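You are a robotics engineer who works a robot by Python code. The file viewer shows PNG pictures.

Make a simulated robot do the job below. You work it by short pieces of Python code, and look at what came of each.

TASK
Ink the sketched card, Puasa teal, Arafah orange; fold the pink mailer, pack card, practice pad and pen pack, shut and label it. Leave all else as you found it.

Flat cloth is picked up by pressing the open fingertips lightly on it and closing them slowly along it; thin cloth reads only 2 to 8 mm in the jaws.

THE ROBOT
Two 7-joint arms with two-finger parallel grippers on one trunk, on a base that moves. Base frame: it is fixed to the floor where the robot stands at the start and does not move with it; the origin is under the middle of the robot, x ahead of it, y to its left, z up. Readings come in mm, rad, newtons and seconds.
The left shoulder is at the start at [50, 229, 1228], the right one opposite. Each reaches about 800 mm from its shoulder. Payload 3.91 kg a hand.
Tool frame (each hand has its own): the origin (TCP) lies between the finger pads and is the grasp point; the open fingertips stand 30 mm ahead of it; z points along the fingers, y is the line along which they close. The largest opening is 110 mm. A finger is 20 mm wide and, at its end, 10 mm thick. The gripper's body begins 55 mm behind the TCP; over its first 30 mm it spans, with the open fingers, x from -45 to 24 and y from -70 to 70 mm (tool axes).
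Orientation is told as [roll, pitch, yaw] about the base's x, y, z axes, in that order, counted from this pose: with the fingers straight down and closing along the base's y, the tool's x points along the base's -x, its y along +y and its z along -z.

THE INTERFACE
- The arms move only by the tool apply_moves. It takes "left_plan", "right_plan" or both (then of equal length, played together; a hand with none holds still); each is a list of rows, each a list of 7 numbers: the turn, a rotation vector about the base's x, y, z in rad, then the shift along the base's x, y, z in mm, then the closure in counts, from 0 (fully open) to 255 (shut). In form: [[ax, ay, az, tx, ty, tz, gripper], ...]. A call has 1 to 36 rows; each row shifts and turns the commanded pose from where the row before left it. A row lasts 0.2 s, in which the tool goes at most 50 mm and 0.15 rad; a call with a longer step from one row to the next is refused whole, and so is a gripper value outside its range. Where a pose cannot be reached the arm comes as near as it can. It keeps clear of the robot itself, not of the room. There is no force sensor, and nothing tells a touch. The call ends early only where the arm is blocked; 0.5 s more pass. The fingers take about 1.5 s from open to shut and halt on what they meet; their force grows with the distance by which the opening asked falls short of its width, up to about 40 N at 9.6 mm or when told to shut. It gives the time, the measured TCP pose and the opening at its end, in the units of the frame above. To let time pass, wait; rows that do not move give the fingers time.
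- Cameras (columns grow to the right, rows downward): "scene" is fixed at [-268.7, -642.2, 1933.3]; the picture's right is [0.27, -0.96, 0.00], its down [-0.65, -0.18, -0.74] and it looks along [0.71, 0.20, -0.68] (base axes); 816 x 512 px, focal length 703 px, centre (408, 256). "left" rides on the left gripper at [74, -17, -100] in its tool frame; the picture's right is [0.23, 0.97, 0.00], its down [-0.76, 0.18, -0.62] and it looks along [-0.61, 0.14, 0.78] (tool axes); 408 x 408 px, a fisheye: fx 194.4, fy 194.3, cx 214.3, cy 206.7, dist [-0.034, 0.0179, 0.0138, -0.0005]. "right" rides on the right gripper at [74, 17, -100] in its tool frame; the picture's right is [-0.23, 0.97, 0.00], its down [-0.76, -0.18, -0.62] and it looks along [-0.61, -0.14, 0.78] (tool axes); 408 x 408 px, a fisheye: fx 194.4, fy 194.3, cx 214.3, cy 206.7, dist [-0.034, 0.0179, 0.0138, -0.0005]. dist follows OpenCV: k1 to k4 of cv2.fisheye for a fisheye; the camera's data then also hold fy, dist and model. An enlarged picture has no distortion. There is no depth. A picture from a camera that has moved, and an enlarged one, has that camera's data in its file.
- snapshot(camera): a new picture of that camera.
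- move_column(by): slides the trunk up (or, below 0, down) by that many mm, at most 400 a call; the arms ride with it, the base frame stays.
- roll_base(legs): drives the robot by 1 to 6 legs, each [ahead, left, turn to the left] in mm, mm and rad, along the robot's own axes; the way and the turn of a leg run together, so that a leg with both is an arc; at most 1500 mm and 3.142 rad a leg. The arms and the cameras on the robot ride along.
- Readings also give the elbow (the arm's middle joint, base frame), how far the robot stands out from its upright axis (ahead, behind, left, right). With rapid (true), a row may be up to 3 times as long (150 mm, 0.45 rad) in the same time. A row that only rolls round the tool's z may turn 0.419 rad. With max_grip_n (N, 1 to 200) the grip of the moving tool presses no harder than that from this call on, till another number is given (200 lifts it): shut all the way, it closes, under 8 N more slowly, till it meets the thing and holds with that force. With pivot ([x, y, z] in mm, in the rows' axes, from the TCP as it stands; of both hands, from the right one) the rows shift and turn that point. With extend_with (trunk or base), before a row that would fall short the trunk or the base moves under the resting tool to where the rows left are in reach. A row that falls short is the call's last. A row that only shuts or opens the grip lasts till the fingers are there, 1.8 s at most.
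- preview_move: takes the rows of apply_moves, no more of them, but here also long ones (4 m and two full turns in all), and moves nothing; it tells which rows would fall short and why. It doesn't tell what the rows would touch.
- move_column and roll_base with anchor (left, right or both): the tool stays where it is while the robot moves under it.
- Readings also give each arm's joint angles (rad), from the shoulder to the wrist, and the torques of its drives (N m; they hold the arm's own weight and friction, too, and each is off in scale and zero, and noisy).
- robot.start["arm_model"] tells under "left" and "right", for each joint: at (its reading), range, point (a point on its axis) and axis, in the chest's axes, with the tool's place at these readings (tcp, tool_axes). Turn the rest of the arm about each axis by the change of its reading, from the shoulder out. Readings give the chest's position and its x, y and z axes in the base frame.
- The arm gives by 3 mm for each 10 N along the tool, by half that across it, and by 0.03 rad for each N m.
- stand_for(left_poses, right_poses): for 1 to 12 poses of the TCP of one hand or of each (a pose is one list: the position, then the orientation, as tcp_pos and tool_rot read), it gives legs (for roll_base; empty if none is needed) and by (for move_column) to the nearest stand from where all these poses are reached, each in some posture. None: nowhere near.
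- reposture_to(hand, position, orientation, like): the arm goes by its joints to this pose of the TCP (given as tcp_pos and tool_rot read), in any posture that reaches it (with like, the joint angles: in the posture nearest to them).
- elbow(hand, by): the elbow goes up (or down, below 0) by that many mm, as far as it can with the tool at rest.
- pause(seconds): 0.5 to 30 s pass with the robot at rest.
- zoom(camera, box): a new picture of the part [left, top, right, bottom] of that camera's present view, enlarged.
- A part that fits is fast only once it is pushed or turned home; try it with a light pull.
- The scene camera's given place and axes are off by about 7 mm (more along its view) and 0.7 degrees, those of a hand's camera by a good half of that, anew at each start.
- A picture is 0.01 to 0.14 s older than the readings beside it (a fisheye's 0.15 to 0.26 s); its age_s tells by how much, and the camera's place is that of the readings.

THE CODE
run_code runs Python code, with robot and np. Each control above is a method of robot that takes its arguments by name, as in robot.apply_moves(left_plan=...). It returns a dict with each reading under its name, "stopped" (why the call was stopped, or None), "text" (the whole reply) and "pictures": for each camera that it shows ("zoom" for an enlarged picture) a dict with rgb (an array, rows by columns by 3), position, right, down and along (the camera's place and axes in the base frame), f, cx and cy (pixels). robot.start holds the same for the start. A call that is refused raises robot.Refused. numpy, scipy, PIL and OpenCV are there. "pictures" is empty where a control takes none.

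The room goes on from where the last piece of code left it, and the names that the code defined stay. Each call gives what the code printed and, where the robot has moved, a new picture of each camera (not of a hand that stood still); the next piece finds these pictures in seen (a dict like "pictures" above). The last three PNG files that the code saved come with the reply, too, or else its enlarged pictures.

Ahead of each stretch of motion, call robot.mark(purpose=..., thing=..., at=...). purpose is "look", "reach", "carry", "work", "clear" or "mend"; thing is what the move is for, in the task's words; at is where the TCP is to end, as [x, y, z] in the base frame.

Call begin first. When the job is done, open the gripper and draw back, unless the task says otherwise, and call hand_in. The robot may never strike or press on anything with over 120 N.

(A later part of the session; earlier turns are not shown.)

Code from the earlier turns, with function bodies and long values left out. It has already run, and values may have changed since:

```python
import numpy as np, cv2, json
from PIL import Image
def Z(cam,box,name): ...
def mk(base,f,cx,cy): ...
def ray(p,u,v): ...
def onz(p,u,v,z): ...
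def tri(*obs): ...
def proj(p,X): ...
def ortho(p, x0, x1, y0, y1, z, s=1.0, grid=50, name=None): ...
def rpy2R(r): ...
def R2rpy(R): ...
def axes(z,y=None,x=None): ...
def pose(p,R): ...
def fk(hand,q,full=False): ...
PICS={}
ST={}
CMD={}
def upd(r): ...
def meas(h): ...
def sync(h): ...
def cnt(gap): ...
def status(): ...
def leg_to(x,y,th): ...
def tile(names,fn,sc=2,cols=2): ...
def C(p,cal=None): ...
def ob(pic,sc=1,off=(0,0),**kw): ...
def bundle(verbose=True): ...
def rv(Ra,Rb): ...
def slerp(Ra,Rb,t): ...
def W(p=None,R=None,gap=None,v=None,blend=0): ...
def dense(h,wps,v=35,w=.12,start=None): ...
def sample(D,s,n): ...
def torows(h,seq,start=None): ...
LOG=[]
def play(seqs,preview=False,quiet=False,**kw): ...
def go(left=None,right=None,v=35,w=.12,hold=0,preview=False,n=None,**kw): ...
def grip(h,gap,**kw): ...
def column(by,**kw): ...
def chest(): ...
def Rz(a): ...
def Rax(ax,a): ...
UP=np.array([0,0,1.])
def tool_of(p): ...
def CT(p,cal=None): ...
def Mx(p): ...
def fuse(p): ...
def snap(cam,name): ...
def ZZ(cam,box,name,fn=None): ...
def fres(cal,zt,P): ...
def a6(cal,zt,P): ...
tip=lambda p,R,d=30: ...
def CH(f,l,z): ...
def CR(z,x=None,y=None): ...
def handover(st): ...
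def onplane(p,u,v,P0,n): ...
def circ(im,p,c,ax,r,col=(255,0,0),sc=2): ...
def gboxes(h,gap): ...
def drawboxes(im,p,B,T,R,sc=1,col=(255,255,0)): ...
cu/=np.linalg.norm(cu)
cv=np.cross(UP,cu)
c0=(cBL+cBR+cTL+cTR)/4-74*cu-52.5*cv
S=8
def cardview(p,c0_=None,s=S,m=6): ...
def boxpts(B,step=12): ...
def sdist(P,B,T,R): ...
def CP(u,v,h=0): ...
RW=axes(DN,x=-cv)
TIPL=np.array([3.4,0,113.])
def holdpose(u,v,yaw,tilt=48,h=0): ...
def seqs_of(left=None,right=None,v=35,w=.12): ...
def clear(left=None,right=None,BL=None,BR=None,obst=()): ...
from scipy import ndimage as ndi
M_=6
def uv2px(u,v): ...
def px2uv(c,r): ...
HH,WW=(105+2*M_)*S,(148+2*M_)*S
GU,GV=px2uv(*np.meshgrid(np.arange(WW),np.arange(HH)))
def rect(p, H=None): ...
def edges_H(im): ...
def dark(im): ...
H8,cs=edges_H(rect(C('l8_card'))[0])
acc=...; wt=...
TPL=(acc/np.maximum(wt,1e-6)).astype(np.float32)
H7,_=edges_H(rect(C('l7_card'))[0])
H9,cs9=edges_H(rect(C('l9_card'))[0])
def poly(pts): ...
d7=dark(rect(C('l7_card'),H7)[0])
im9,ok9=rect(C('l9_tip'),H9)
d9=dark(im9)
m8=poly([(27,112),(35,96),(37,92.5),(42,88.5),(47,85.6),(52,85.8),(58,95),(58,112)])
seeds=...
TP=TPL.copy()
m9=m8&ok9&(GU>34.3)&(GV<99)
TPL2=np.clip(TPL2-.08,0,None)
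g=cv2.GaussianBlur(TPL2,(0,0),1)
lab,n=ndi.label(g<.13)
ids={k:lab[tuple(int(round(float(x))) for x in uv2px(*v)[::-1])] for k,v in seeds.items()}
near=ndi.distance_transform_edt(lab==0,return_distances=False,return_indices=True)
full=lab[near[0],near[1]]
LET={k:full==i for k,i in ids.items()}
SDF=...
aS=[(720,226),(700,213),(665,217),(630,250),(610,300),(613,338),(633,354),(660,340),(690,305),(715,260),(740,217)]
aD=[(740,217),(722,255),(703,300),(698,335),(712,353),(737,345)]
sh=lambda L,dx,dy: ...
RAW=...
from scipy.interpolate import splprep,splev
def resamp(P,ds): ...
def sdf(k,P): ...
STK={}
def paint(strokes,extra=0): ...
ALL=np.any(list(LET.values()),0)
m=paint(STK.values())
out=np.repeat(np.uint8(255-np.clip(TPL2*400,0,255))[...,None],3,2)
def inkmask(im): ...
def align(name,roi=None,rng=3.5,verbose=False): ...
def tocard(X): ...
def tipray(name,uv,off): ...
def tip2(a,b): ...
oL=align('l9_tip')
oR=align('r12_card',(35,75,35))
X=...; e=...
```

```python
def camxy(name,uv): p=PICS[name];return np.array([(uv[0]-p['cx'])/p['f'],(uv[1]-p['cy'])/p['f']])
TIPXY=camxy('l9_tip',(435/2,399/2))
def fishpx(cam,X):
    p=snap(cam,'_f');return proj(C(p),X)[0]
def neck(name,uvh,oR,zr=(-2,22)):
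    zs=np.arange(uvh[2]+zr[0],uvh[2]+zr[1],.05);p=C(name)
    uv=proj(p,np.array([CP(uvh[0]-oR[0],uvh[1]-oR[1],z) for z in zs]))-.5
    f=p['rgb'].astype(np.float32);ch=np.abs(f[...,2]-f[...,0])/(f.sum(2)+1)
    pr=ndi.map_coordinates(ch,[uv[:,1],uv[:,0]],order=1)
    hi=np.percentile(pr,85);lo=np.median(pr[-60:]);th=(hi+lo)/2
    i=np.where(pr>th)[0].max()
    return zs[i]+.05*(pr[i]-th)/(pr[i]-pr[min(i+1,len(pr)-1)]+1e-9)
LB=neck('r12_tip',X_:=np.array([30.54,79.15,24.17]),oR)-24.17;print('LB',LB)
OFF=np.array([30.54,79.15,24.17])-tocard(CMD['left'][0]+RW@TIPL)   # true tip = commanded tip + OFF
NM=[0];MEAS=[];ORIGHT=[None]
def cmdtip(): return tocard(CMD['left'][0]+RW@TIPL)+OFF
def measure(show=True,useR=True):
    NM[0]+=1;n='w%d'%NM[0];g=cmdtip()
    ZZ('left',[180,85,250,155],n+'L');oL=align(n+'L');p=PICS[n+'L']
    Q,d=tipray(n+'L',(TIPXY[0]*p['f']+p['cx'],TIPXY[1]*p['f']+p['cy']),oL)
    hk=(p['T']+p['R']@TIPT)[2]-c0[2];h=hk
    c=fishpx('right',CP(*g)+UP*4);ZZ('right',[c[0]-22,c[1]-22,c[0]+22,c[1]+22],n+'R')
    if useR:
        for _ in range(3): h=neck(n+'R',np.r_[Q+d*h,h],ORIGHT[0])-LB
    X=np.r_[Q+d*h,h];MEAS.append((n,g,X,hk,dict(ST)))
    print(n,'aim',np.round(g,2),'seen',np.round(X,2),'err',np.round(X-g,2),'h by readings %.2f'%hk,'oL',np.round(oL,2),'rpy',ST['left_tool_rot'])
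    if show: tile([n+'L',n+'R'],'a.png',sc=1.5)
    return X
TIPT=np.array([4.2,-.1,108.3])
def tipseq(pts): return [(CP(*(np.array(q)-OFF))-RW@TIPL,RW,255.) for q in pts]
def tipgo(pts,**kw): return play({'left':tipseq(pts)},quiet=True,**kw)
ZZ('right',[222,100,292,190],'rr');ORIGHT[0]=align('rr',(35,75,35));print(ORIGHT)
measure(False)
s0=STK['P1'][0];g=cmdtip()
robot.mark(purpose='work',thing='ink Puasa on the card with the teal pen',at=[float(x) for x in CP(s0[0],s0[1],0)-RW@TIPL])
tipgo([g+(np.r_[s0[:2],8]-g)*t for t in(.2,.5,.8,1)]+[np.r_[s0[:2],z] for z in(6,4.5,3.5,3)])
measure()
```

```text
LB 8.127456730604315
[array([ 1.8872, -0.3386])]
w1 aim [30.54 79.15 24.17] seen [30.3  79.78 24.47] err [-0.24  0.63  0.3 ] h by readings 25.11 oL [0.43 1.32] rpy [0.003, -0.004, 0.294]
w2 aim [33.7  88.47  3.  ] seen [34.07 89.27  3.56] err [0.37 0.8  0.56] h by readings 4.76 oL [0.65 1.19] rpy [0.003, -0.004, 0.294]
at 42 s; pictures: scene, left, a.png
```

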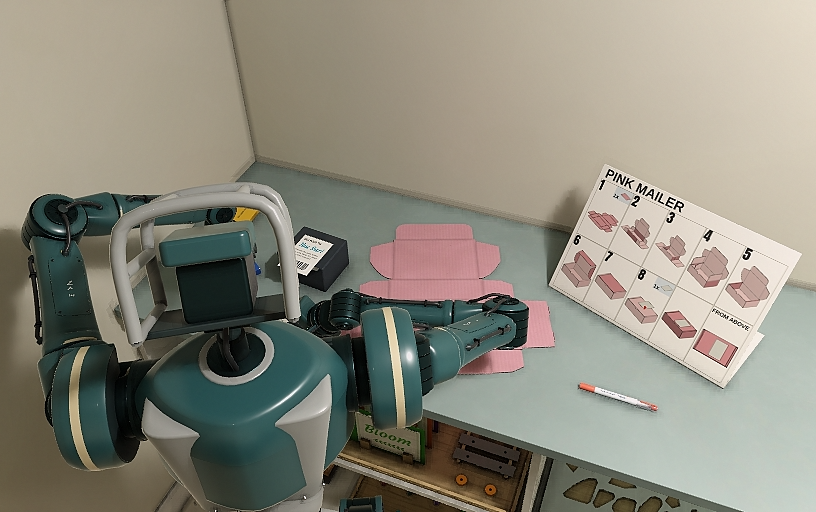

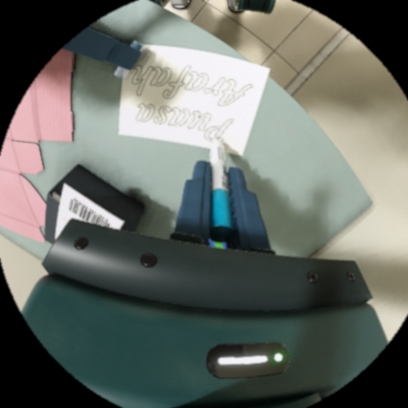

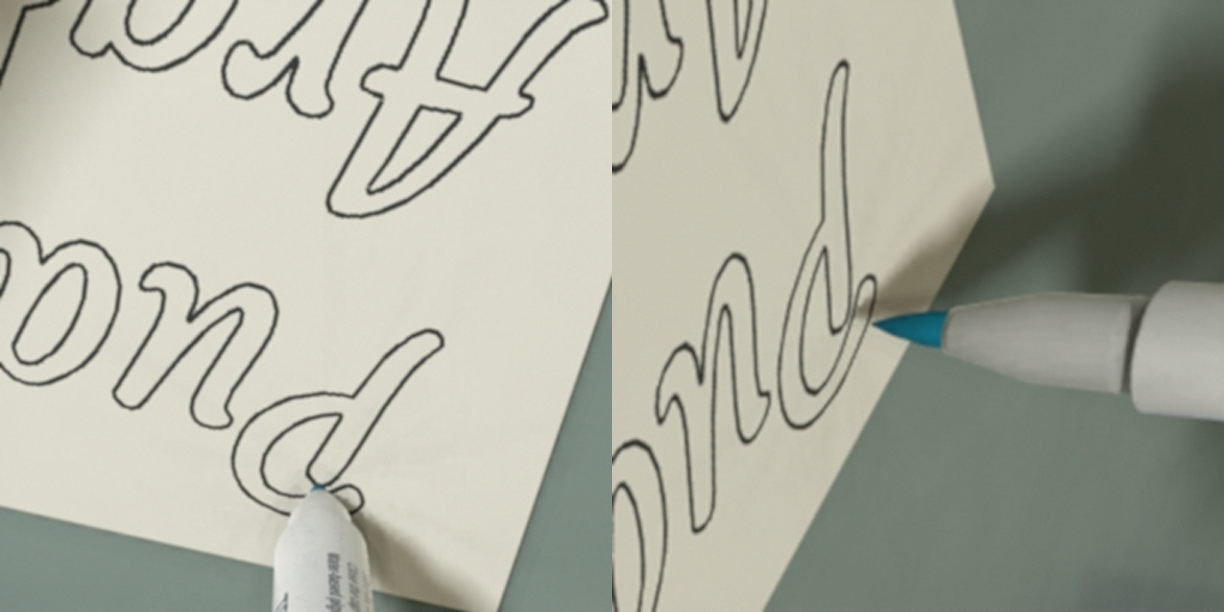

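```python
OFF=OFF+np.array([.37,.6,.56])
P=resamp(STK['P1'],1.0)
tipgo([np.r_[P[0,:2],z] for z in(1.8,.6,-.3)]+[np.r_[P[i,:2],-.6] for i in range(1,7)])
X=measure()
def inkview(name,fn,box=None,sc=1,path=None):
    o=align(name);H=np.array([[1,0,-o[0]],[0,1,-o[1]],[0,0,1.]]);im,ok=rect(C(name),H);im=im.copy()
    if box is not None:
        c0_,r1=uv2px(box[0],box[1]);c1,r0=uv2px(box[2],box[3]);im=im[int(r0):int(r1),int(c0_):int(c1)]
    im=cv2.resize(im,None,fx=sc,fy=sc,interpolation=cv2.INTER_CUBIC)
    if fn: Image.fromarray(im).save(fn)
    return im
ZZ('left',[195,120,240,165],'t');tile(['t'],'b.png',cols=1)
```

```text
w3 aim [31.5  82.98 -0.6 ] seen [31.78 83.31 -0.39] err [0.28 0.33 0.21] h by readings 1.58 oL [1.38 1.58] rpy [0.001, -0.003, 0.294]
at 44 s; pictures: scene, left, a.png, b.png
```

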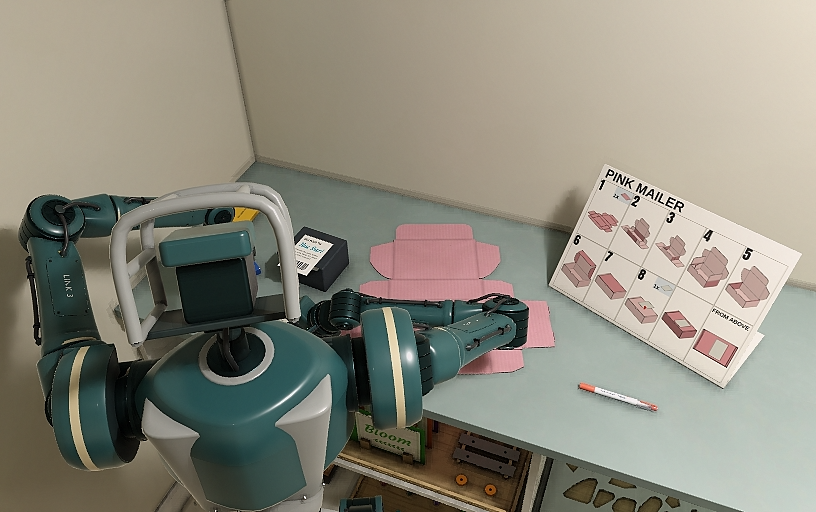

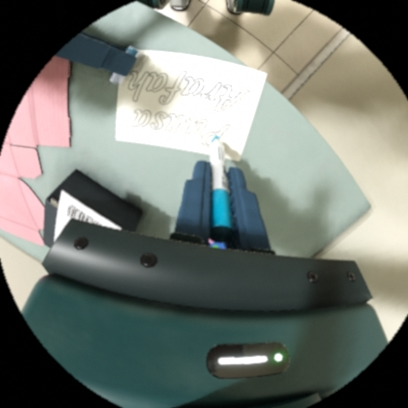

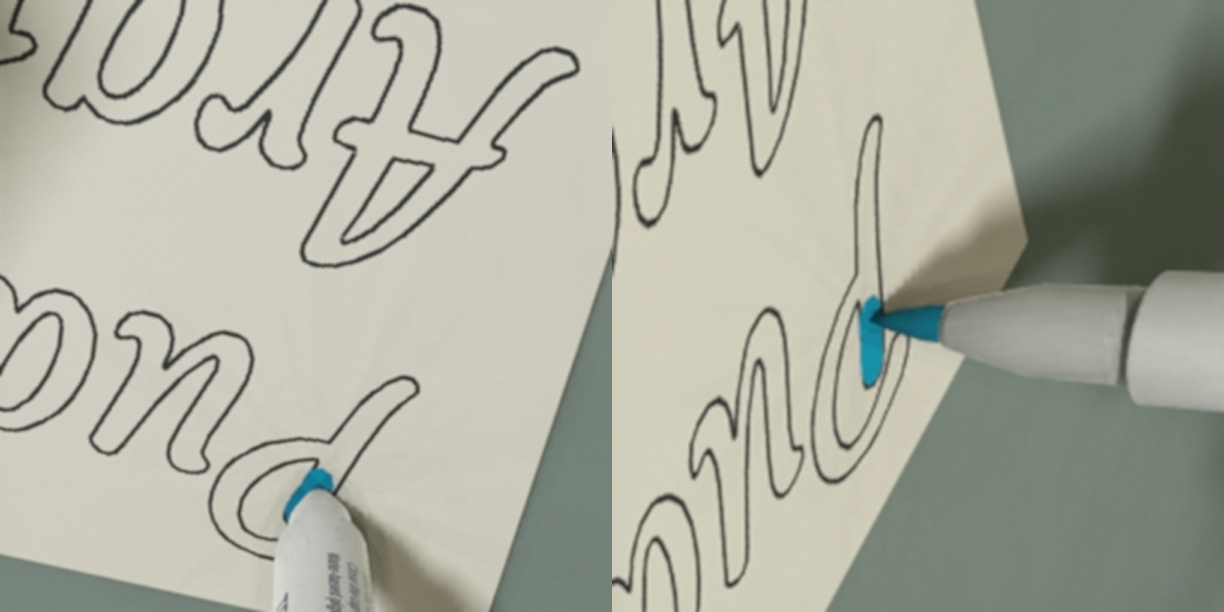

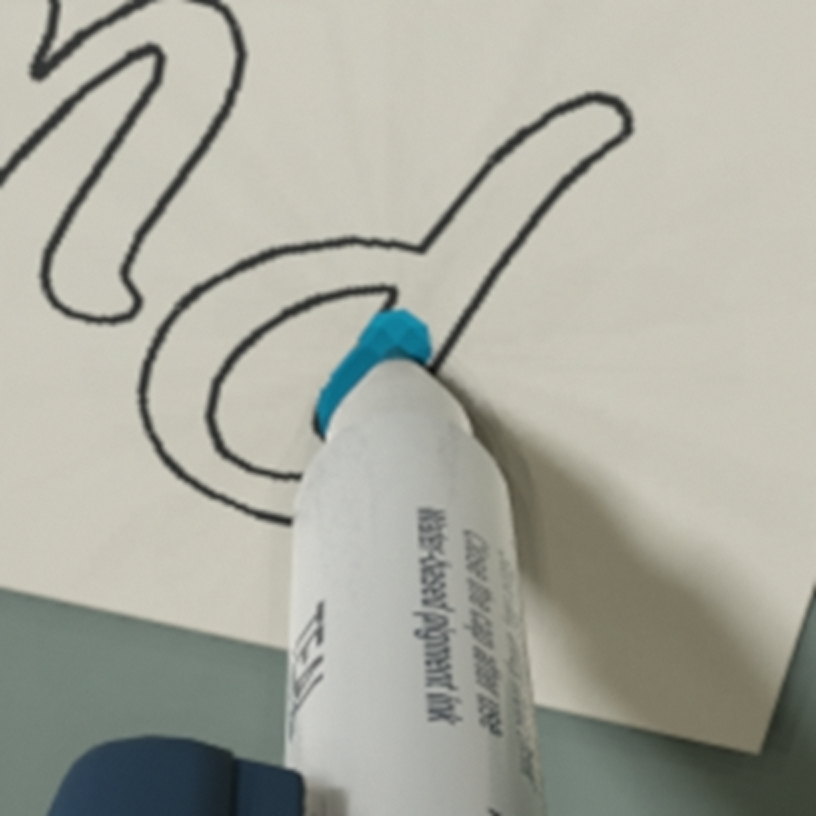

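```python
def overlay(im,box,sc,strokes=()):
    c0_,r1=uv2px(box[0],box[1]);c1,r0=uv2px(box[2],box[3]);c0_,r0=int(c0_),int(r0)
    for k,m in LET.items():
        for cn in cv2.findContours(np.uint8(m),cv2.RETR_LIST,cv2.CHAIN_APPROX_NONE)[0]:
            q=(cn[:,0,:]-[c0_,r0]+.5)*sc;cv2.polylines(im,[np.int32(q*8)],True,(255,0,0),1,cv2.LINE_AA,3)
    for P in strokes:
        q=(np.stack(uv2px(P[:,0],P[:,1]),1)-[c0_,r0]+.5)*sc;cv2.polylines(im,[np.int32(q*8)],False,(255,255,0),1,cv2.LINE_AA,3)
    return im
box=(18,68,50,100)
a=overlay(inkview('t',None,box,3),box,3,[STK['P1']]);b=overlay(inkview('w3R',None,box,3),box,3,[STK['P1']])
Image.fromarray(np.hstack([a,b])).save('a.png')
c=fishpx('right',CP(*X)+UP*4);ZZ('right',[c[0]-10,c[1]-10,c[0]+10,c[1]+10],'t2');tile(['t2'],'b.png',cols=1)
for m in MEAS: print(m[4]['left_joint torques'],m[4]['left_tcp_pos'],m[4]['left_joint angles'])
```

```text
[15.89, 1.21, 5.54, -3.21, 0.05, -0.17, -0.05] [629.6, 6.6, 933.8] [2.07, 0.278, -2.21, 1.567, 2.098, -1.14, 0.88]
[15.72, 0.42, 5.45, -3.03, 0.0, -0.01, -0.04] [638.8, 5.5, 913.4] [1.998, 0.264, -2.183, 1.52, 2.046, -1.141, 0.887]
[14.74, 1.19, 5.25, -2.83, 0.18, -0.17, -0.1] [632.0, 7.0, 910.6] [1.998, 0.278, -2.187, 1.55, 2.035, -1.133, 0.899]
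at 44 s; pictures: a.png, b.png
```

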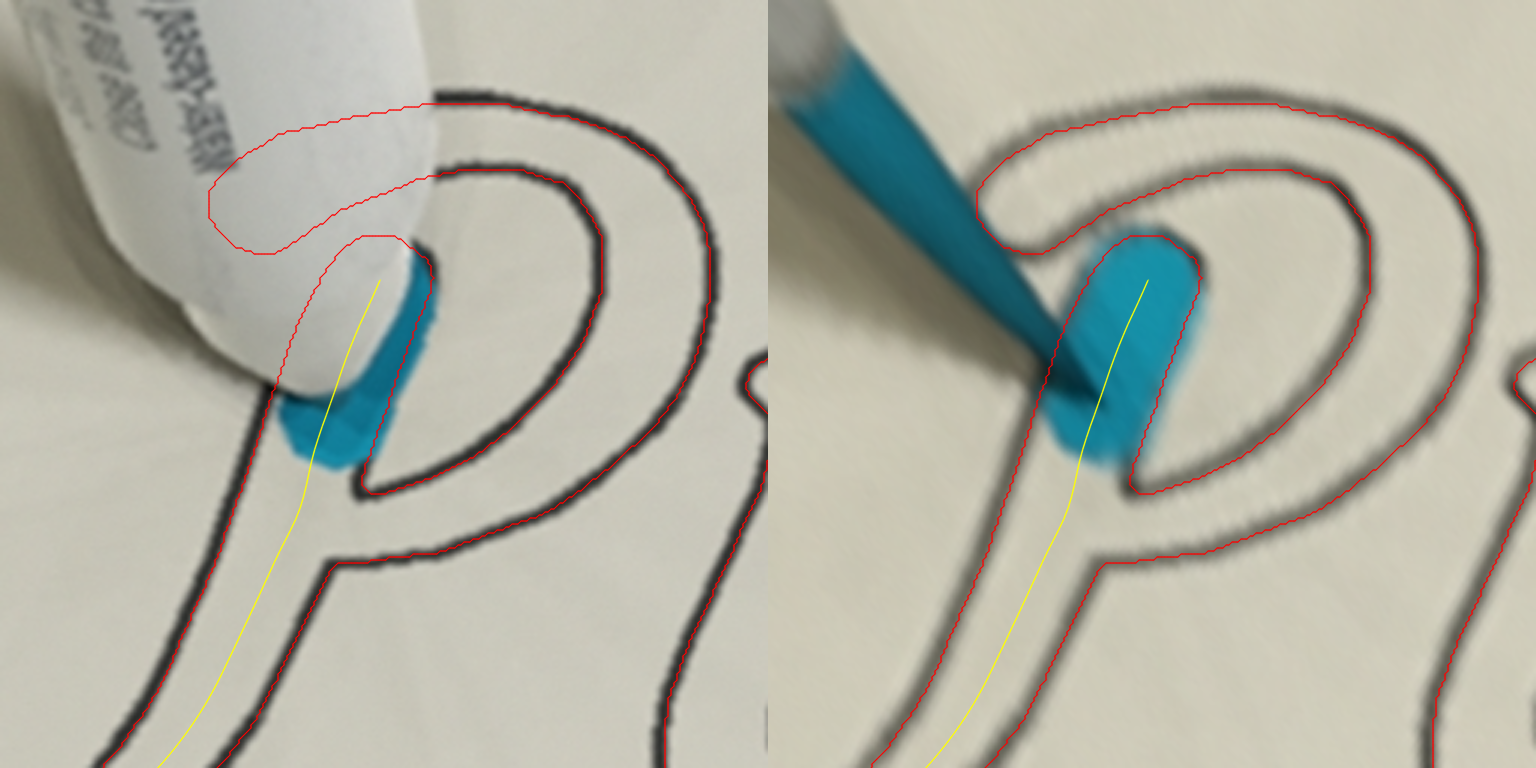

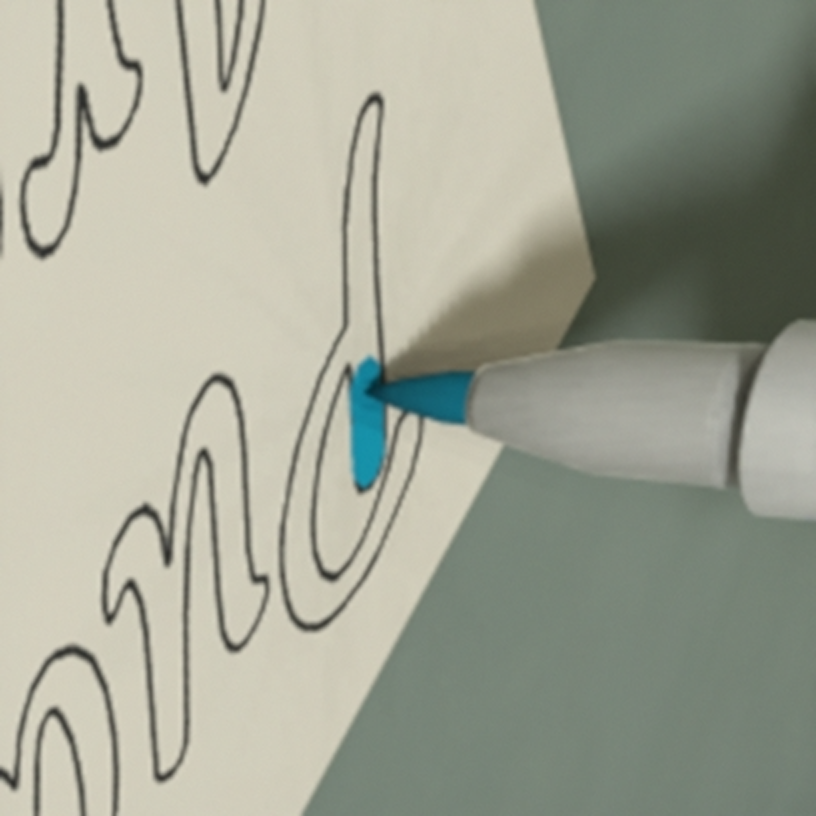

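```python
OFF=OFF+np.array([.3,.25,0])
P=resamp(STK['P1'],1.0);print(len(P))
zs=np.linspace(-.5,.8,14)
tipgo([np.r_[P[7+i,:2],z] for i,z in enumerate(zs)])
X=measure(False);n='w%d'%NM[0]
box=(16,62,48,94)
a=overlay(inkview(n+'L',None,box,3),box,3,[STK['P1']]);b=overlay(inkview(n+'R',None,box,3),box,3,[STK['P1']])
Image.fromarray(np.hstack([a,b])).save('a.png');tile([n+'L',n+'R'],'b.png',sc=1.5);print(ST['left_joint torques'],np.round(P[7:21],1).tolist())
```

```text
26
w4 aim [26.11 70.32  0.8 ] seen [25.55 70.28  0.76] err [-0.57 -0.04 -0.04] h by readings 2.57 oL [1.13 1.75] rpy [0.001, -0.001, 0.294]
[15.76, 0.95, 5.61, -3.12, 0.01, -0.08, -0.08] [[31.2, 82.0, 2.3], [30.9, 81.1, 2.3], [30.7, 80.1, 2.4], [30.4, 79.2, 2.4], [30.1, 78.3, 2.4], [29.6, 77.4, 2.3], [29.2, 76.5, 2.2], [28.8, 75.6, 2.2], [28.4, 74.7, 2.1], [27.9, 73.8, 2.1], [27.5, 72.9, 2.1], [27.1, 72.0, 2.1], [26.6, 71.2, 2.0], [26.1, 70.3, 2.0]]
at 47 s; pictures: scene, left, a.png, b.png
```

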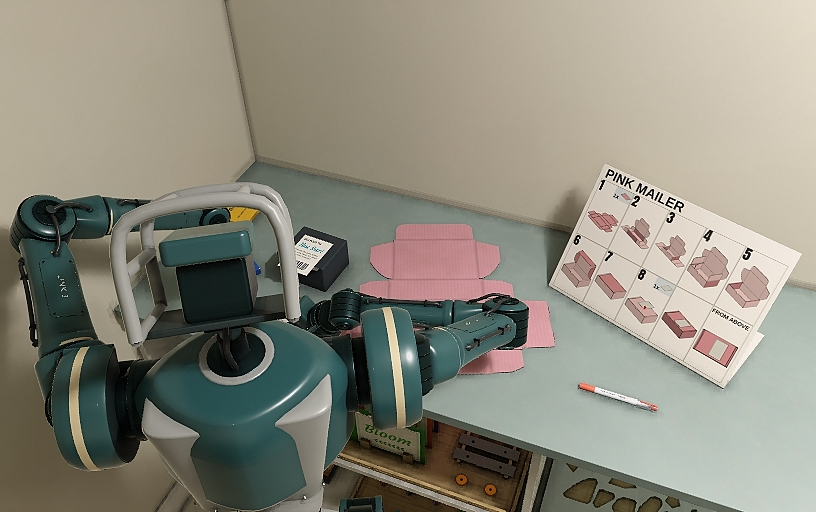

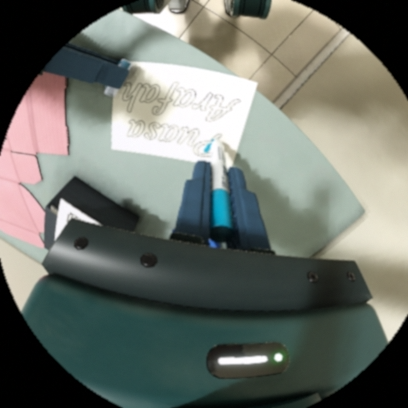

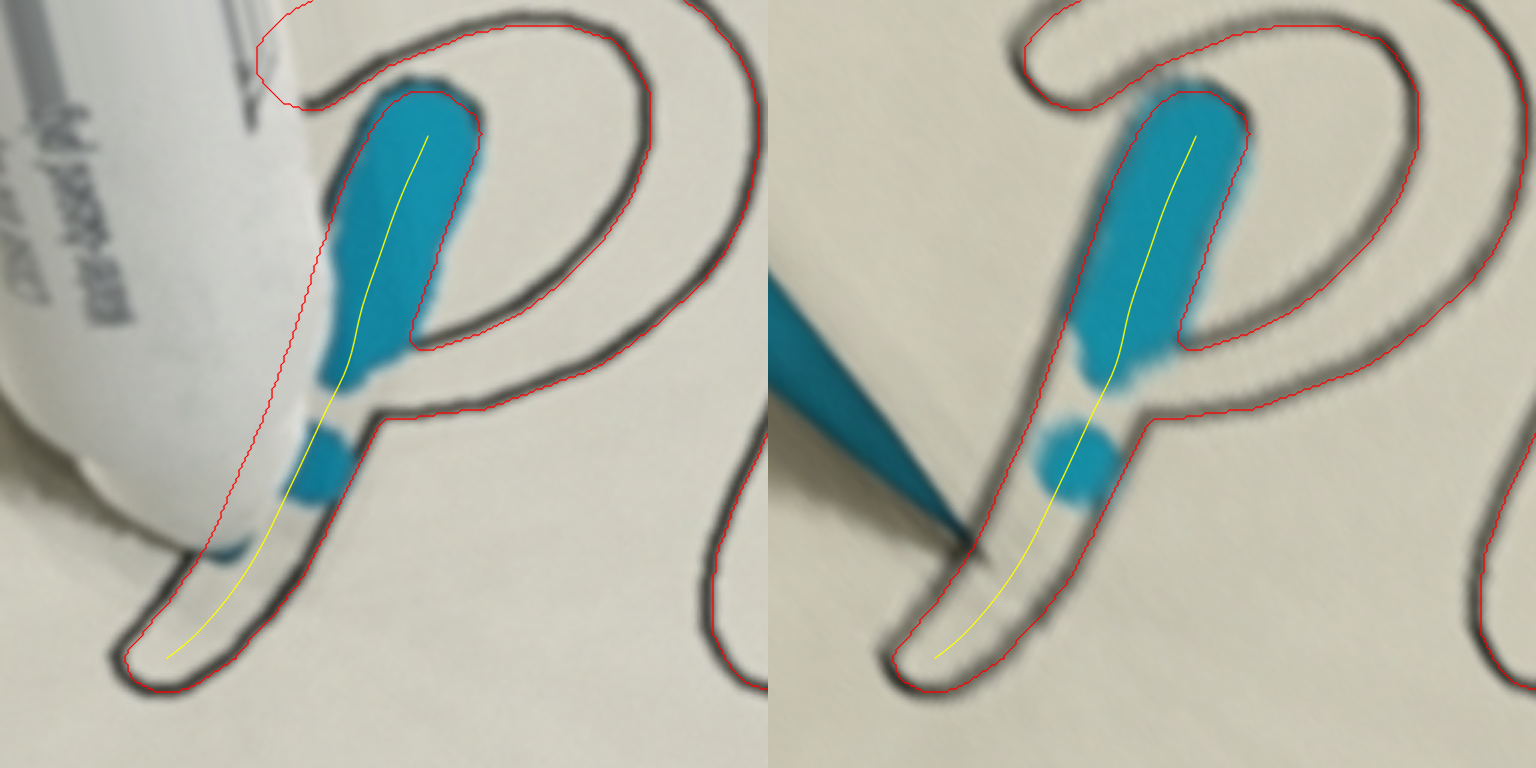

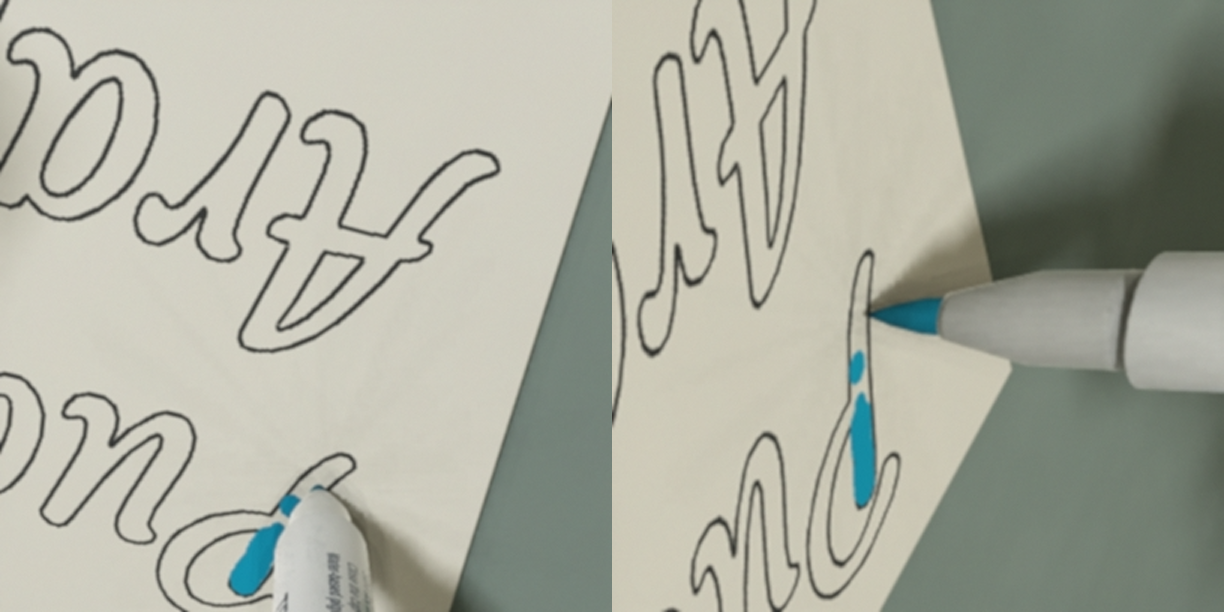

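```python
from scipy.spatial import cKDTree
from scipy.optimize import minimize
SALL=(ndi.distance_transform_edt(ALL)-ndi.distance_transform_edt(~ALL))/S
STK0={k:v.copy() for k,v in STK.items()}
def trim(P,a,b):
    s=np.r_[0,np.cumsum(np.linalg.norm(np.diff(P[:,:2],axis=0),axis=1))];return P[(s>=a)&(s<=s[-1]-b)]
INIT={k:v[:,:2] for k,v in STK0.items()}
for k in('a1','b1','c1','d1'): INIT[k]=trim(INIT[k],0,6.0)
INIT['u1']=trim(INIT['u1'],0,2);INIT['r2']=trim(INIT['r2'],2,0);INIT['h2']=trim(INIT['h2'],2,0);INIT['P2']=trim(INIT['P2'],0,1)
OPT={}
for L in LET:
    names=[n for n in RAW if RAW[n][0]==L];Ps=[resamp(INIT[n],1.5) for n in names];ix=np.cumsum([0]+[len(p) for p in Ps]);x0=np.vstack(Ps)
    sel=(SDF[L]>-3.5);sel[1::2]=False;sel[:,1::2]=False
    X=np.c_[GU[sel],GV[sel]];sd=SDF[L][sel];wgt=np.where(sd>0,-1.,.18+.9*np.abs(sd)**1.5)*(4/64)
    rows=[]
    for a,b in zip(ix,ix[1:]):
        for t in np.linspace(a,b-1,(b-a-1)*6+1):
            i=min(int(t),b-2);w=np.zeros(len(x0));w[i]=1-(t-i);w[i+1]=t-i;rows.append(w)
    B=np.array(rows);D2=[]
    for a,b in zip(ix,ix[1:]):
        for i in range(a+1,b-1): w=np.zeros(len(x0));w[i-1:i+2]=[1,-2,1];D2.append(w)
    D2=np.array(D2);ref=D2@ndi.gaussian_filter1d(x0,.01,axis=0)*.6
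    def f(x):
        P=x.reshape(-1,2);Q=B@P;d,j=cKDTree(Q).query(X);cov=1/(1+np.exp((d-2.5)/.22))
        gd=wgt*(-cov*(1-cov)/.22);G=np.zeros_like(Q);np.add.at(G,j,(gd/np.maximum(d,1e-6))[:,None]*(Q[j]-X))
        e=D2@P-ref;return (wgt*cov).sum()+1.0*(e**2).sum()+.12*((P-x0)**2).sum(),(B.T@G+2*D2.T@e+.24*(P-x0)).ravel()
    P=minimize(f,x0.ravel(),jac=True,method='L-BFGS-B',options=dict(maxiter=150)).x.reshape(-1,2)
    for n,a,b in zip(names,ix,ix[1:]): OPT[n]=np.c_[P[a:b],np.full(b-a,2.5)]
m=paint(OPT.values());A_=ALL.sum()
print('cover',(m&ALL).sum()/A_,'spill',[(t,round((m&(SALL<-t)).sum()/A_,3)) for t in(0,.5,1,1.5)])
out=np.repeat(np.uint8(255-np.clip(TPL2*400,0,255))[...,None],3,2);out[m]=out[m]*np.array([.5,.85,1])
for P in OPT.values(): cv2.polylines(out,[np.int32(np.stack(uv2px(P[:,0],P[:,1]),1))],False,(255,0,0),1)
Image.fromarray(out).save('a.png');print({k:len(v) for k,v in OPT.items()})
```

```text
cover 0.9972265472946672 spill [(0, np.float64(0.216)), (0.5, np.float64(0.059)), (1, np.float64(0.011)), (1.5, np.float64(0.001))]
{'P1': 17, 'P2': 26, 'u1': 22, 'u2': 15, 'a1': 26, 'a2': 16, 's1': 26, 'b1': 26, 'b2': 16, 'A1': 27, 'A2': 22, 'A3': 14, 'r1': 14, 'r2': 9, 'c1': 26, 'c2': 15, 'f1': 34, 'f2': 9, 'd1': 26, 'd2': 15, 'h1': 21, 'h2': 23}
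at 47 s; pictures: a.png
```

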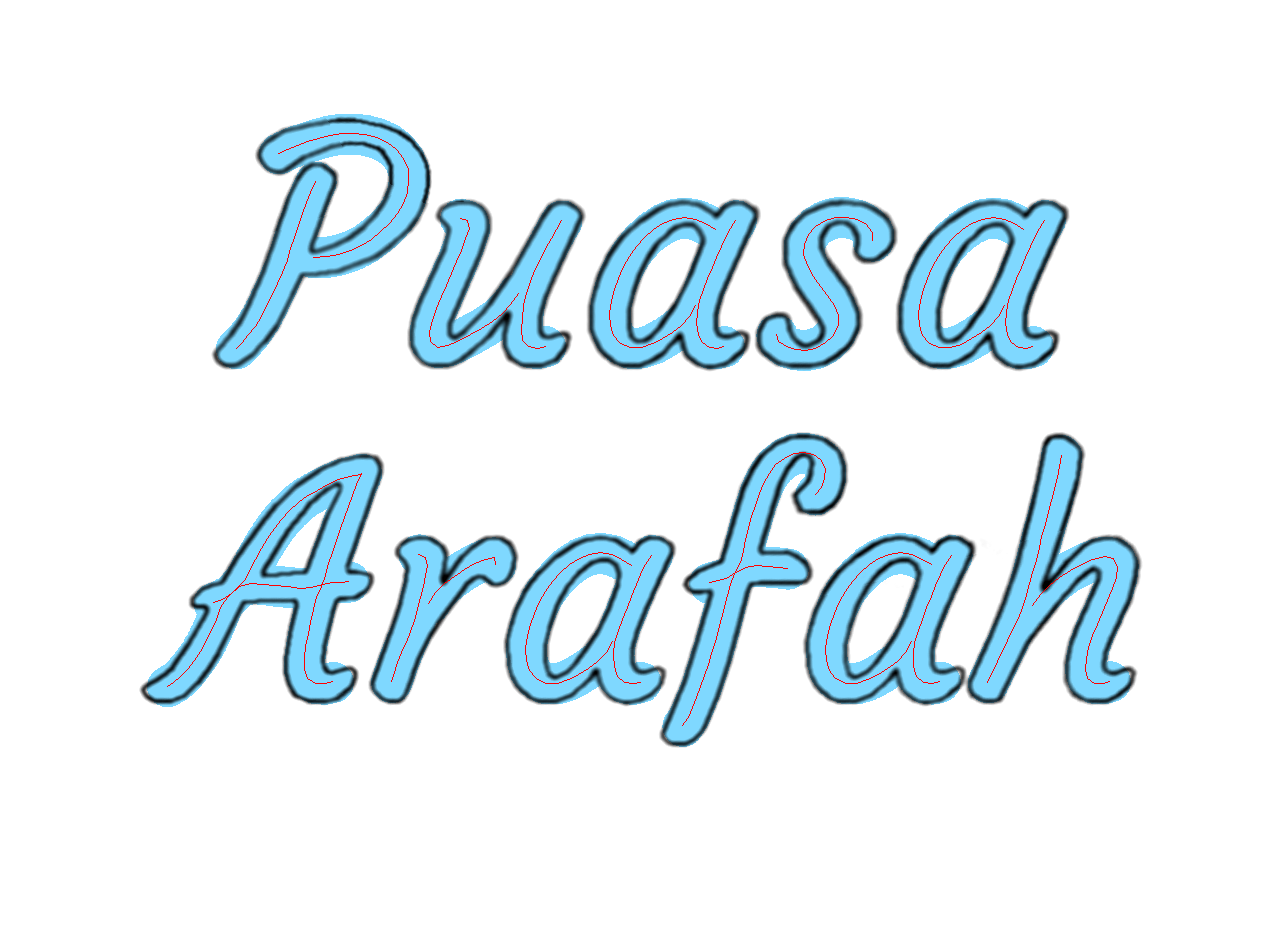

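```python
FIN={}
for n,P in OPT.items():
    Cn=resamp(STK0[n][:,:2],.1);j=cKDTree(Cn).query(P[:,:2])[1];w=np.full(len(P),.65);w[[0,-1]]=.3;w[[1,-2]]=.5
    Q=P[:,:2]*(1-w[:,None])+Cn[j]*w[:,None]
    if n in('A3','f2'): Q[:,1]=np.polyval(np.polyfit(Q[:,0],Q[:,1],2),Q[:,0])
    FIN[n]=np.c_[Q,np.full(len(Q),2.5)]
m=paint(FIN.values());print('cover',(m&ALL).sum()/A_,'spill',[(t,round((m&(SALL<-t)).sum()/A_,3)) for t in(0,.5,1,1.5)])
DEPTH=-1.1;HOV=2.2
def stroke(P,nxt=None,ds=1.6,pre=()):
    P=resamp(P[:,:2],ds);pts=list(pre)+[np.r_[P[0],.5],np.r_[P[0],DEPTH]]+[np.r_[q,DEPTH] for q in P[1:]]+[np.r_[P[-1],DEPTH+.3],np.r_[P[-1],2.5]]
    if nxt is not None:
        d=np.linalg.norm(nxt[:2]-P[-1]);k=max(2,int(np.ceil(d/9)))
        pts+=[np.r_[P[-1]+(nxt[:2]-P[-1])*(1-np.cos(np.pi*t))/2,4.5] for t in np.arange(1,k+1)/k]+[np.r_[nxt[:2],HOV]]
    if len(pts)>36:
        k=len(list(pre))+len(P)+3;k=min(k,36);tipgo(pts[:k]);tipgo(pts[k:])
    else: tipgo(pts)
    if ST['stopped']: print('stopped',ST['stopped'])
OFF=OFF+np.array([-.3,-.1,0])
P=FIN['P1'];P=P[P[:,1]<81]
stroke(P,FIN['P2'][0],pre=[np.r_[27.5,74,2],np.r_[P[0,:2],2]])
X=measure(False);n='w%d'%NM[0]
box=(16,62,56,102)
a=overlay(inkview(n+'L',None,box,2),box,2);b=overlay(inkview(n+'R',None,box,2),box,2)
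Image.fromarray(np.hstack([a,b])).save('a.png')
```

```text
cover 0.9969467691708837 spill [(0, np.float64(0.235)), (0.5, np.float64(0.072)), (1, np.float64(0.008)), (1.5, np.float64(0.0))]
w5 aim [28.94 91.77  2.2 ] seen [28.86 89.5   2.9 ] err [-0.07 -2.27  0.7 ] h by readings 2.30 oL [1.02 1.13] rpy [0.0, 0.001, 0.293]
at 51 s; pictures: scene, left, a.png
```

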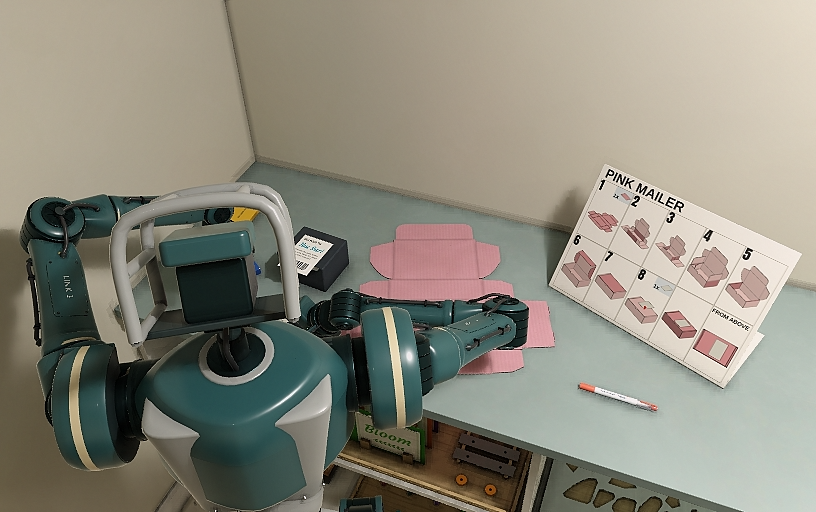

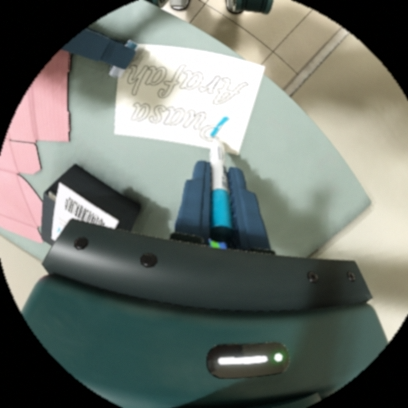

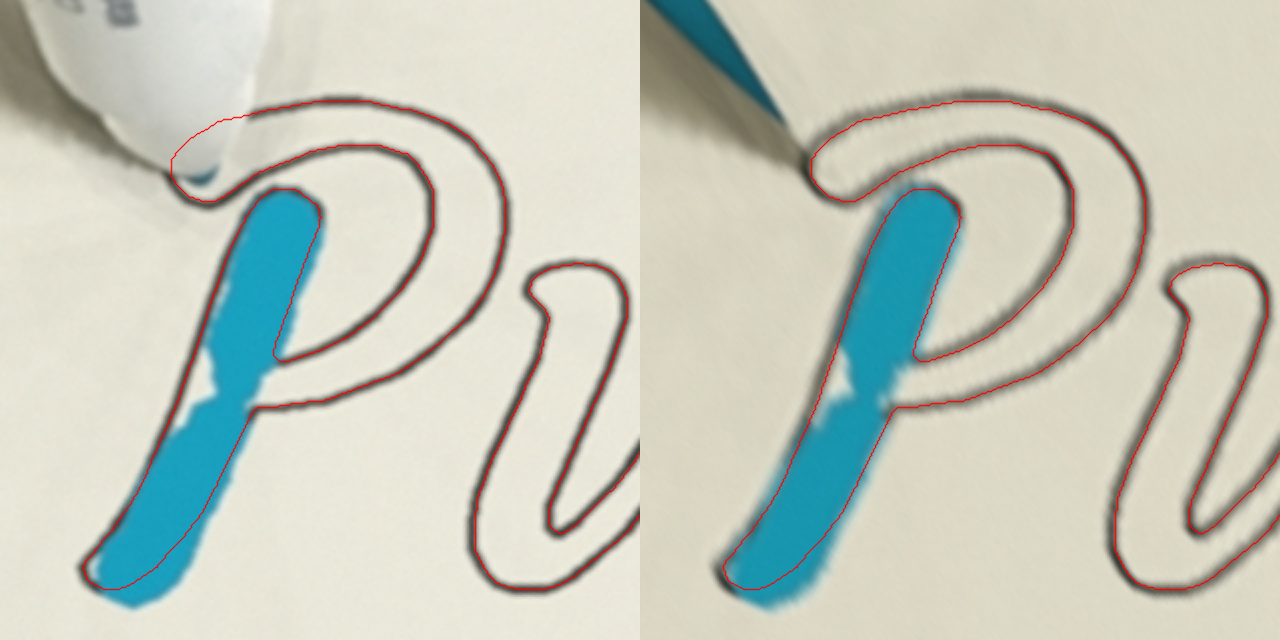

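```python
def jac(h,q,tipv):
    P,R,pts=fk(h,q,True);X=P+R@tipv;J=np.zeros((6,7))
    for i in range(7):
        dq=np.array(q,float);dq[i]+=1e-5;P2,R2=fk(h,dq);J[:3,i]=(P2+R2@tipv-X)/1e-5;J[3:,i]=rv(R,R2)/1e-5
    return J
cW,AW=chest()
LL=[l for l in LOG if l[0]['clock']>38]
prev=None
for st,cm in LL:
    q=np.array(st['left_joint angles']);P,R=fk('left',q);c=np.array(st['chest position'])
    raw=tocard(cm['left'][0]+cm['left'][1]@TIPT)
    tf=tocard(c+AW@(P+R@TIPT));tr=tocard(np.array(st['left_tcp_pos'])+rpy2R(st['left_tool_rot'])@TIPT)
    sn=[m[2] for m in MEAS if m[4]['clock']==st['clock']]
    print('t',st['clock'],'raw',np.round(raw,1),'fk-raw',np.round(tf-raw,2),'read-raw',np.round(tr-raw,2),'seen-raw',np.round(sn[0]-raw,2) if sn else None,'rot fk',np.round(rv(RW,AW@R)*1e3,1),'chest',c,st['trunk travel left (down, up)'])
    print('    q',q,'tq',st['left_joint torques'])
    if prev is not None:
        J=jac('left',q,TIPT);dq=q-prev;N=np.linalg.svd(J*np.array([1,1,1,300,300,300])[:,None])[2][-1];N*=np.sign(N[0]);print('    dq',np.round(dq,3),'null',np.round(N@dq,4))
    prev=q
print(np.round(N,2))
Jc=np.vstack([np.stack([cu,cv,UP])@AW@J[:3],AW@J[3:]]);print(np.round(Jc,2));print(np.round(np.linalg.pinv(Jc*np.array([1,1,1,300,300,300])[:,None])[:,:3]*1e3,2))
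```

```text
t 38.8 raw [30.1 79.2 26.7] fk-raw [-0.   -0.08 -0.98] read-raw [-0.44  0.04 -2.02] seen-raw None rot fk [ 2.9 -5.5  2.3] chest [ 220.3 -261.4 1105. ] [-325.0, 178.0]
    q [ 2.07   0.278 -2.208  1.567  2.098 -1.14   0.88 ] tq [15.1, 0.84, 5.33, -3.85, -0.05, -0.2, -0.07]
t 40.3 raw [30.1 79.2 26.7] fk-raw [-0.66 -0.58 -1.38] read-raw [-0.33 -0.31 -1.62] seen-raw [ 0.2   0.58 -2.23] rot fk [ 4.2 -4.3  3.3] chest [ 220.  -261.7 1105.1] [-325.0, 178.0]
    q [ 2.07   0.278 -2.21   1.567  2.098 -1.14   0.88 ] tq [15.89, 1.21, 5.54, -3.21, 0.05, -0.17, -0.05]
    dq [ 0.     0.    -0.002  0.     0.     0.     0.   ] null 0.0011
t 42.2 raw [33.3 88.5  5.5] fk-raw [ 0.15 -0.58 -0.09] read-raw [ 0.22 -1.14 -0.85] seen-raw [ 0.81  0.75 -1.97] rot fk [ 3.2 -6.3  1.9] chest [ 219.6 -260.9 1104.2] [-325.0, 178.0]
    q [ 1.998  0.264 -2.183  1.52   2.046 -1.141  0.887] tq [15.72, 0.42, 5.45, -3.03, 0.0, -0.01, -0.04]
    dq [-0.072 -0.014  0.027 -0.047 -0.052 -0.001  0.007] null -0.0679
t 44.3 raw [30.7 82.4  1.4] fk-raw [-0.   -1.73 -0.01] read-raw [-0.4  -1.23  0.52] seen-raw [ 1.09  0.88 -1.76] rot fk [ 2.9 -0.9 -0.6] chest [ 219.5 -261.  1104.2] [-325.0, 178.0]
    q [ 1.998  0.278 -2.187  1.55   2.035 -1.133  0.899] tq [14.74, 1.19, 5.25, -2.83, 0.18, -0.17, -0.1]
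    dq [ 0.     0.014 -0.004  0.03  -0.011  0.008  0.012] null -0.0066
t 47.3 raw [25.  69.5  2.8] fk-raw [-0.26 -2.23  0.54] read-raw [-0.45 -1.33  0.03] seen-raw [ 0.54  0.76 -2.01] rot fk [ 1.9 -0.5 -0.7] chest [ 219.5 -260.9 1104.2] [-325.0, 178.0]
    q [ 2.021  0.314 -2.192  1.62   2.021 -1.122  0.927] tq [15.76, 0.95, 5.61, -3.12, 0.01, -0.08, -0.08]
    dq [ 0.023  0.036 -0.005  0.07  -0.014  0.011  0.028] null -0.0067
t 51.4 raw [28.1 91.1  4.2] fk-raw [-0.22 -3.16 -0.84] read-raw [-0.24 -2.34 -1.77] seen-raw [ 0.74 -1.57 -1.27] rot fk [ 1.8  2.1 -0.7] chest [ 219.6 -260.9 1104.2] [-325.0, 178.0]
    q [ 1.976  0.283 -2.162  1.513  2.025 -1.164  0.878] tq [16.08, 0.5, 5.47, -3.03, -0.05, -0.01, -0.04]
    dq [-0.045 -0.031  0.03  -0.107  0.004 -0.042 -0.049] null -0.0304
[ 0.37 -0.24 -0.57  0.    0.53  0.39 -0.21]
[[ -41.1  -302.28  424.32  109.23  176.44  229.65    4.2 ]
 [ 297.68  102.57   83.81 -394.52 -210.79  190.36    0.1 ]
 [ 439.71   61.46  260.09 -126.13    2.98   -3.42   -0.01]
 [   0.42   -0.36   -0.69   -0.06   -0.76   -0.55    0.  ]
 [  -0.91   -0.16   -0.62    0.56    0.51   -0.83   -0.  ]
 [  -0.      0.92   -0.38   -0.82    0.4    -0.      1.  ]]
[[-0.35 -1.53  1.65]
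 [-2.44 -1.53  0.4 ]
 [ 0.66  0.49  0.93]
 [-1.03 -5.03  0.02]
 [ 0.47  0.76  1.2 ]
 [-0.04 -1.33 -1.83]
 [ 1.46 -2.86 -0.47]]
at 51 s; pictures: none, as the robot has not moved
```

```python
ZZ('right',[222,100,292,190],'rr');print(align('rr',(35,60,40)),align('rr',(35,75,35)),ORIGHT)
X=measure(False)
upd(robot.pause(seconds=1.0));X=measure(False);print(ST['left_joint angles'],ST['left_tcp_pos'],ST['left_joint torques'])
tile(['w2L','w%dL'%NM[0]],'a.png')
```

```text
[ 2.3605 -0.2696] [ 2.4081 -0.466 ] [array([ 1.8872, -0.3386])]
w6 aim [28.94 91.77  2.2 ] seen [28.86 89.5   2.91] err [-0.07 -2.27  0.71] h by readings 2.30 oL [1.02 1.13] rpy [0.0, 0.001, 0.293]
w7 aim [28.94 91.77  2.2 ] seen [29.02 89.73  1.72] err [ 0.09 -2.04 -0.48] h by readings 2.58 oL [1.29 0.73] rpy [0.0, -0.001, 0.293]
[1.977, 0.283, -2.162, 1.513, 2.025, -1.162, 0.88] [638.8, 11.7, 911.3] [16.01, 1.16, 5.78, -3.26, 0.05, -0.09, -0.07]
at 52 s; pictures: scene, a.png
```

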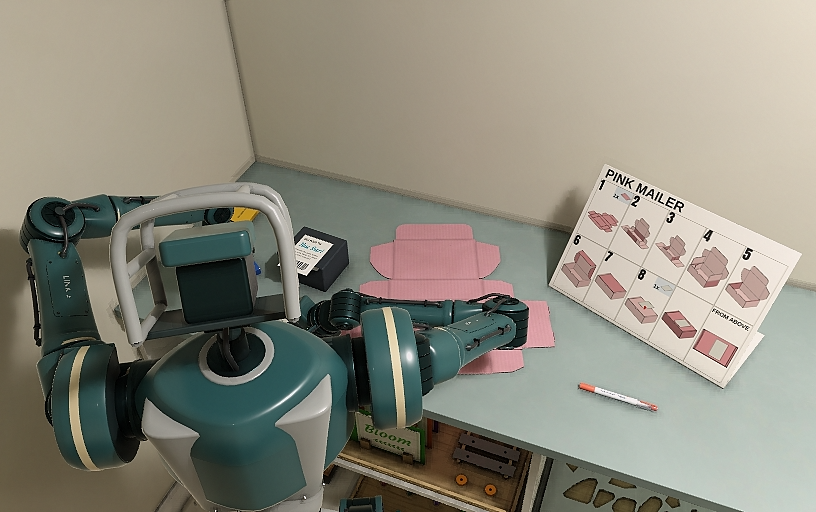

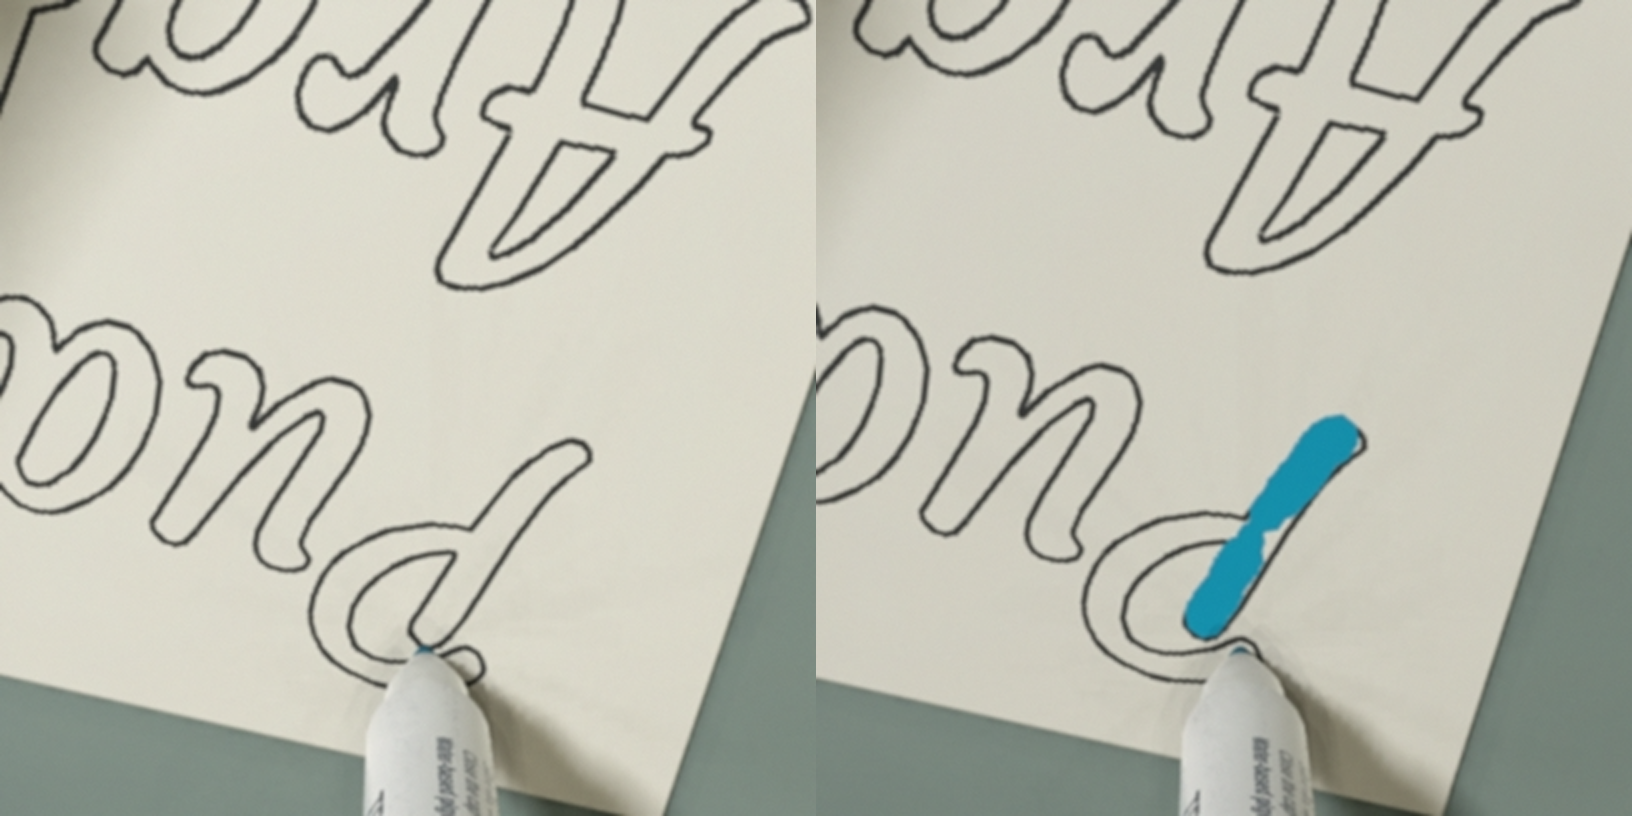

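```python
def measure(show=False,useR=True,contact=False,pr=True):
    NM[0]+=1;n='w%d'%NM[0];g=cmdtip()
    ZZ('left',[180,85,250,155],n+'L');oL=align(n+'L');p=PICS[n+'L']
    Q,d=tipray(n+'L',(TIPXY[0]*p['f']+p['cx'],TIPXY[1]*p['f']+p['cy']),oL)
    hk=(p['T']+p['R']@TIPT)[2]-c0[2];h=-.2 if contact else g[2]
    if useR:
        c=fishpx('right',CP(*g)+UP*4);ZZ('right',[c[0]-34,c[1]-34,c[0]+22,c[1]+22],n+'R');oR=align(n+'R',(g[0],g[1]-12,35))
        try:
            for _ in range(3): h=neck(n+'R',np.r_[Q+d*h,h],oR)-LB
        except Exception as e: print(e)
    X=np.r_[Q+d*(-.2 if contact else h),h];raw=tocard(CMD['left'][0]+RW@TIPT);MEAS.append((n,g,X,hk,dict(ST),raw,contact))
    if pr: print(n,'aim',np.round(g,1),'err',np.round(X-g,2),'seen-raw',np.round(X-raw,2),'hk %.1f'%hk,'rpy',ST['left_tool_rot'],'q',ST['left_joint angles'])
    if show: tile([n+'L',n+'R'],'a.png',sc=1.5)
    return X
X=measure()
OFF[:2]+=(X-cmdtip())[:2]*.8
P=resamp(FIN['P2'][:,:2],1.5);P=np.vstack([P,[30.6,78.6]]);DEPTH=-1.3
tipgo([np.r_[P[0],z] for z in(1.5,0,DEPTH)]);X=measure(contact=True)
i=1
while i<len(P):
    e=(X-cmdtip())[:2];OFF[:2]+=e*.6
    tipgo([np.r_[q,DEPTH] for q in P[i:i+3]]);i+=3
    X=measure(contact=True)
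    if np.abs((X-cmdtip())[:2]).max()>1.8: break
n='w%d'%NM[0];box=(16,62,56,102)
a=overlay(inkview(n+'L',None,box,2),box,2);b=overlay(inkview(n+'R',None,box,2),box,2)
Image.fromarray(np.hstack([a,b])).save('a.png');print(i,len(P))
```

```text
w8 aim [28.9 91.8  2.2] err [ 0.07 -1.97 -0.72] seen-raw [ 0.88 -1.27 -2.69] hk 2.6 rpy [0.0, -0.001, 0.293] q [1.977, 0.283, -2.162, 1.513, 2.025, -1.162, 0.88]
w9 aim [28.9 91.8 -1.3] err [-0.04  0.27  1.11] seen-raw [ 0.82 -0.6  -0.86] hk 1.6 rpy [0.0, -0.001, 0.293] q [1.969, 0.281, -2.162, 1.503, 2.023, -1.164, 0.873]
w10 aim [33.  93.5 -1.3] err [-1.84 -0.34  1.02] seen-raw [-1.   -1.05 -0.95] hk 0.9 rpy [0.002, 0.001, 0.293] q [1.965, 0.269, -2.159, 1.491, 2.025, -1.168, 0.874]
4 27
at 54 s; pictures: scene, left, a.png
```

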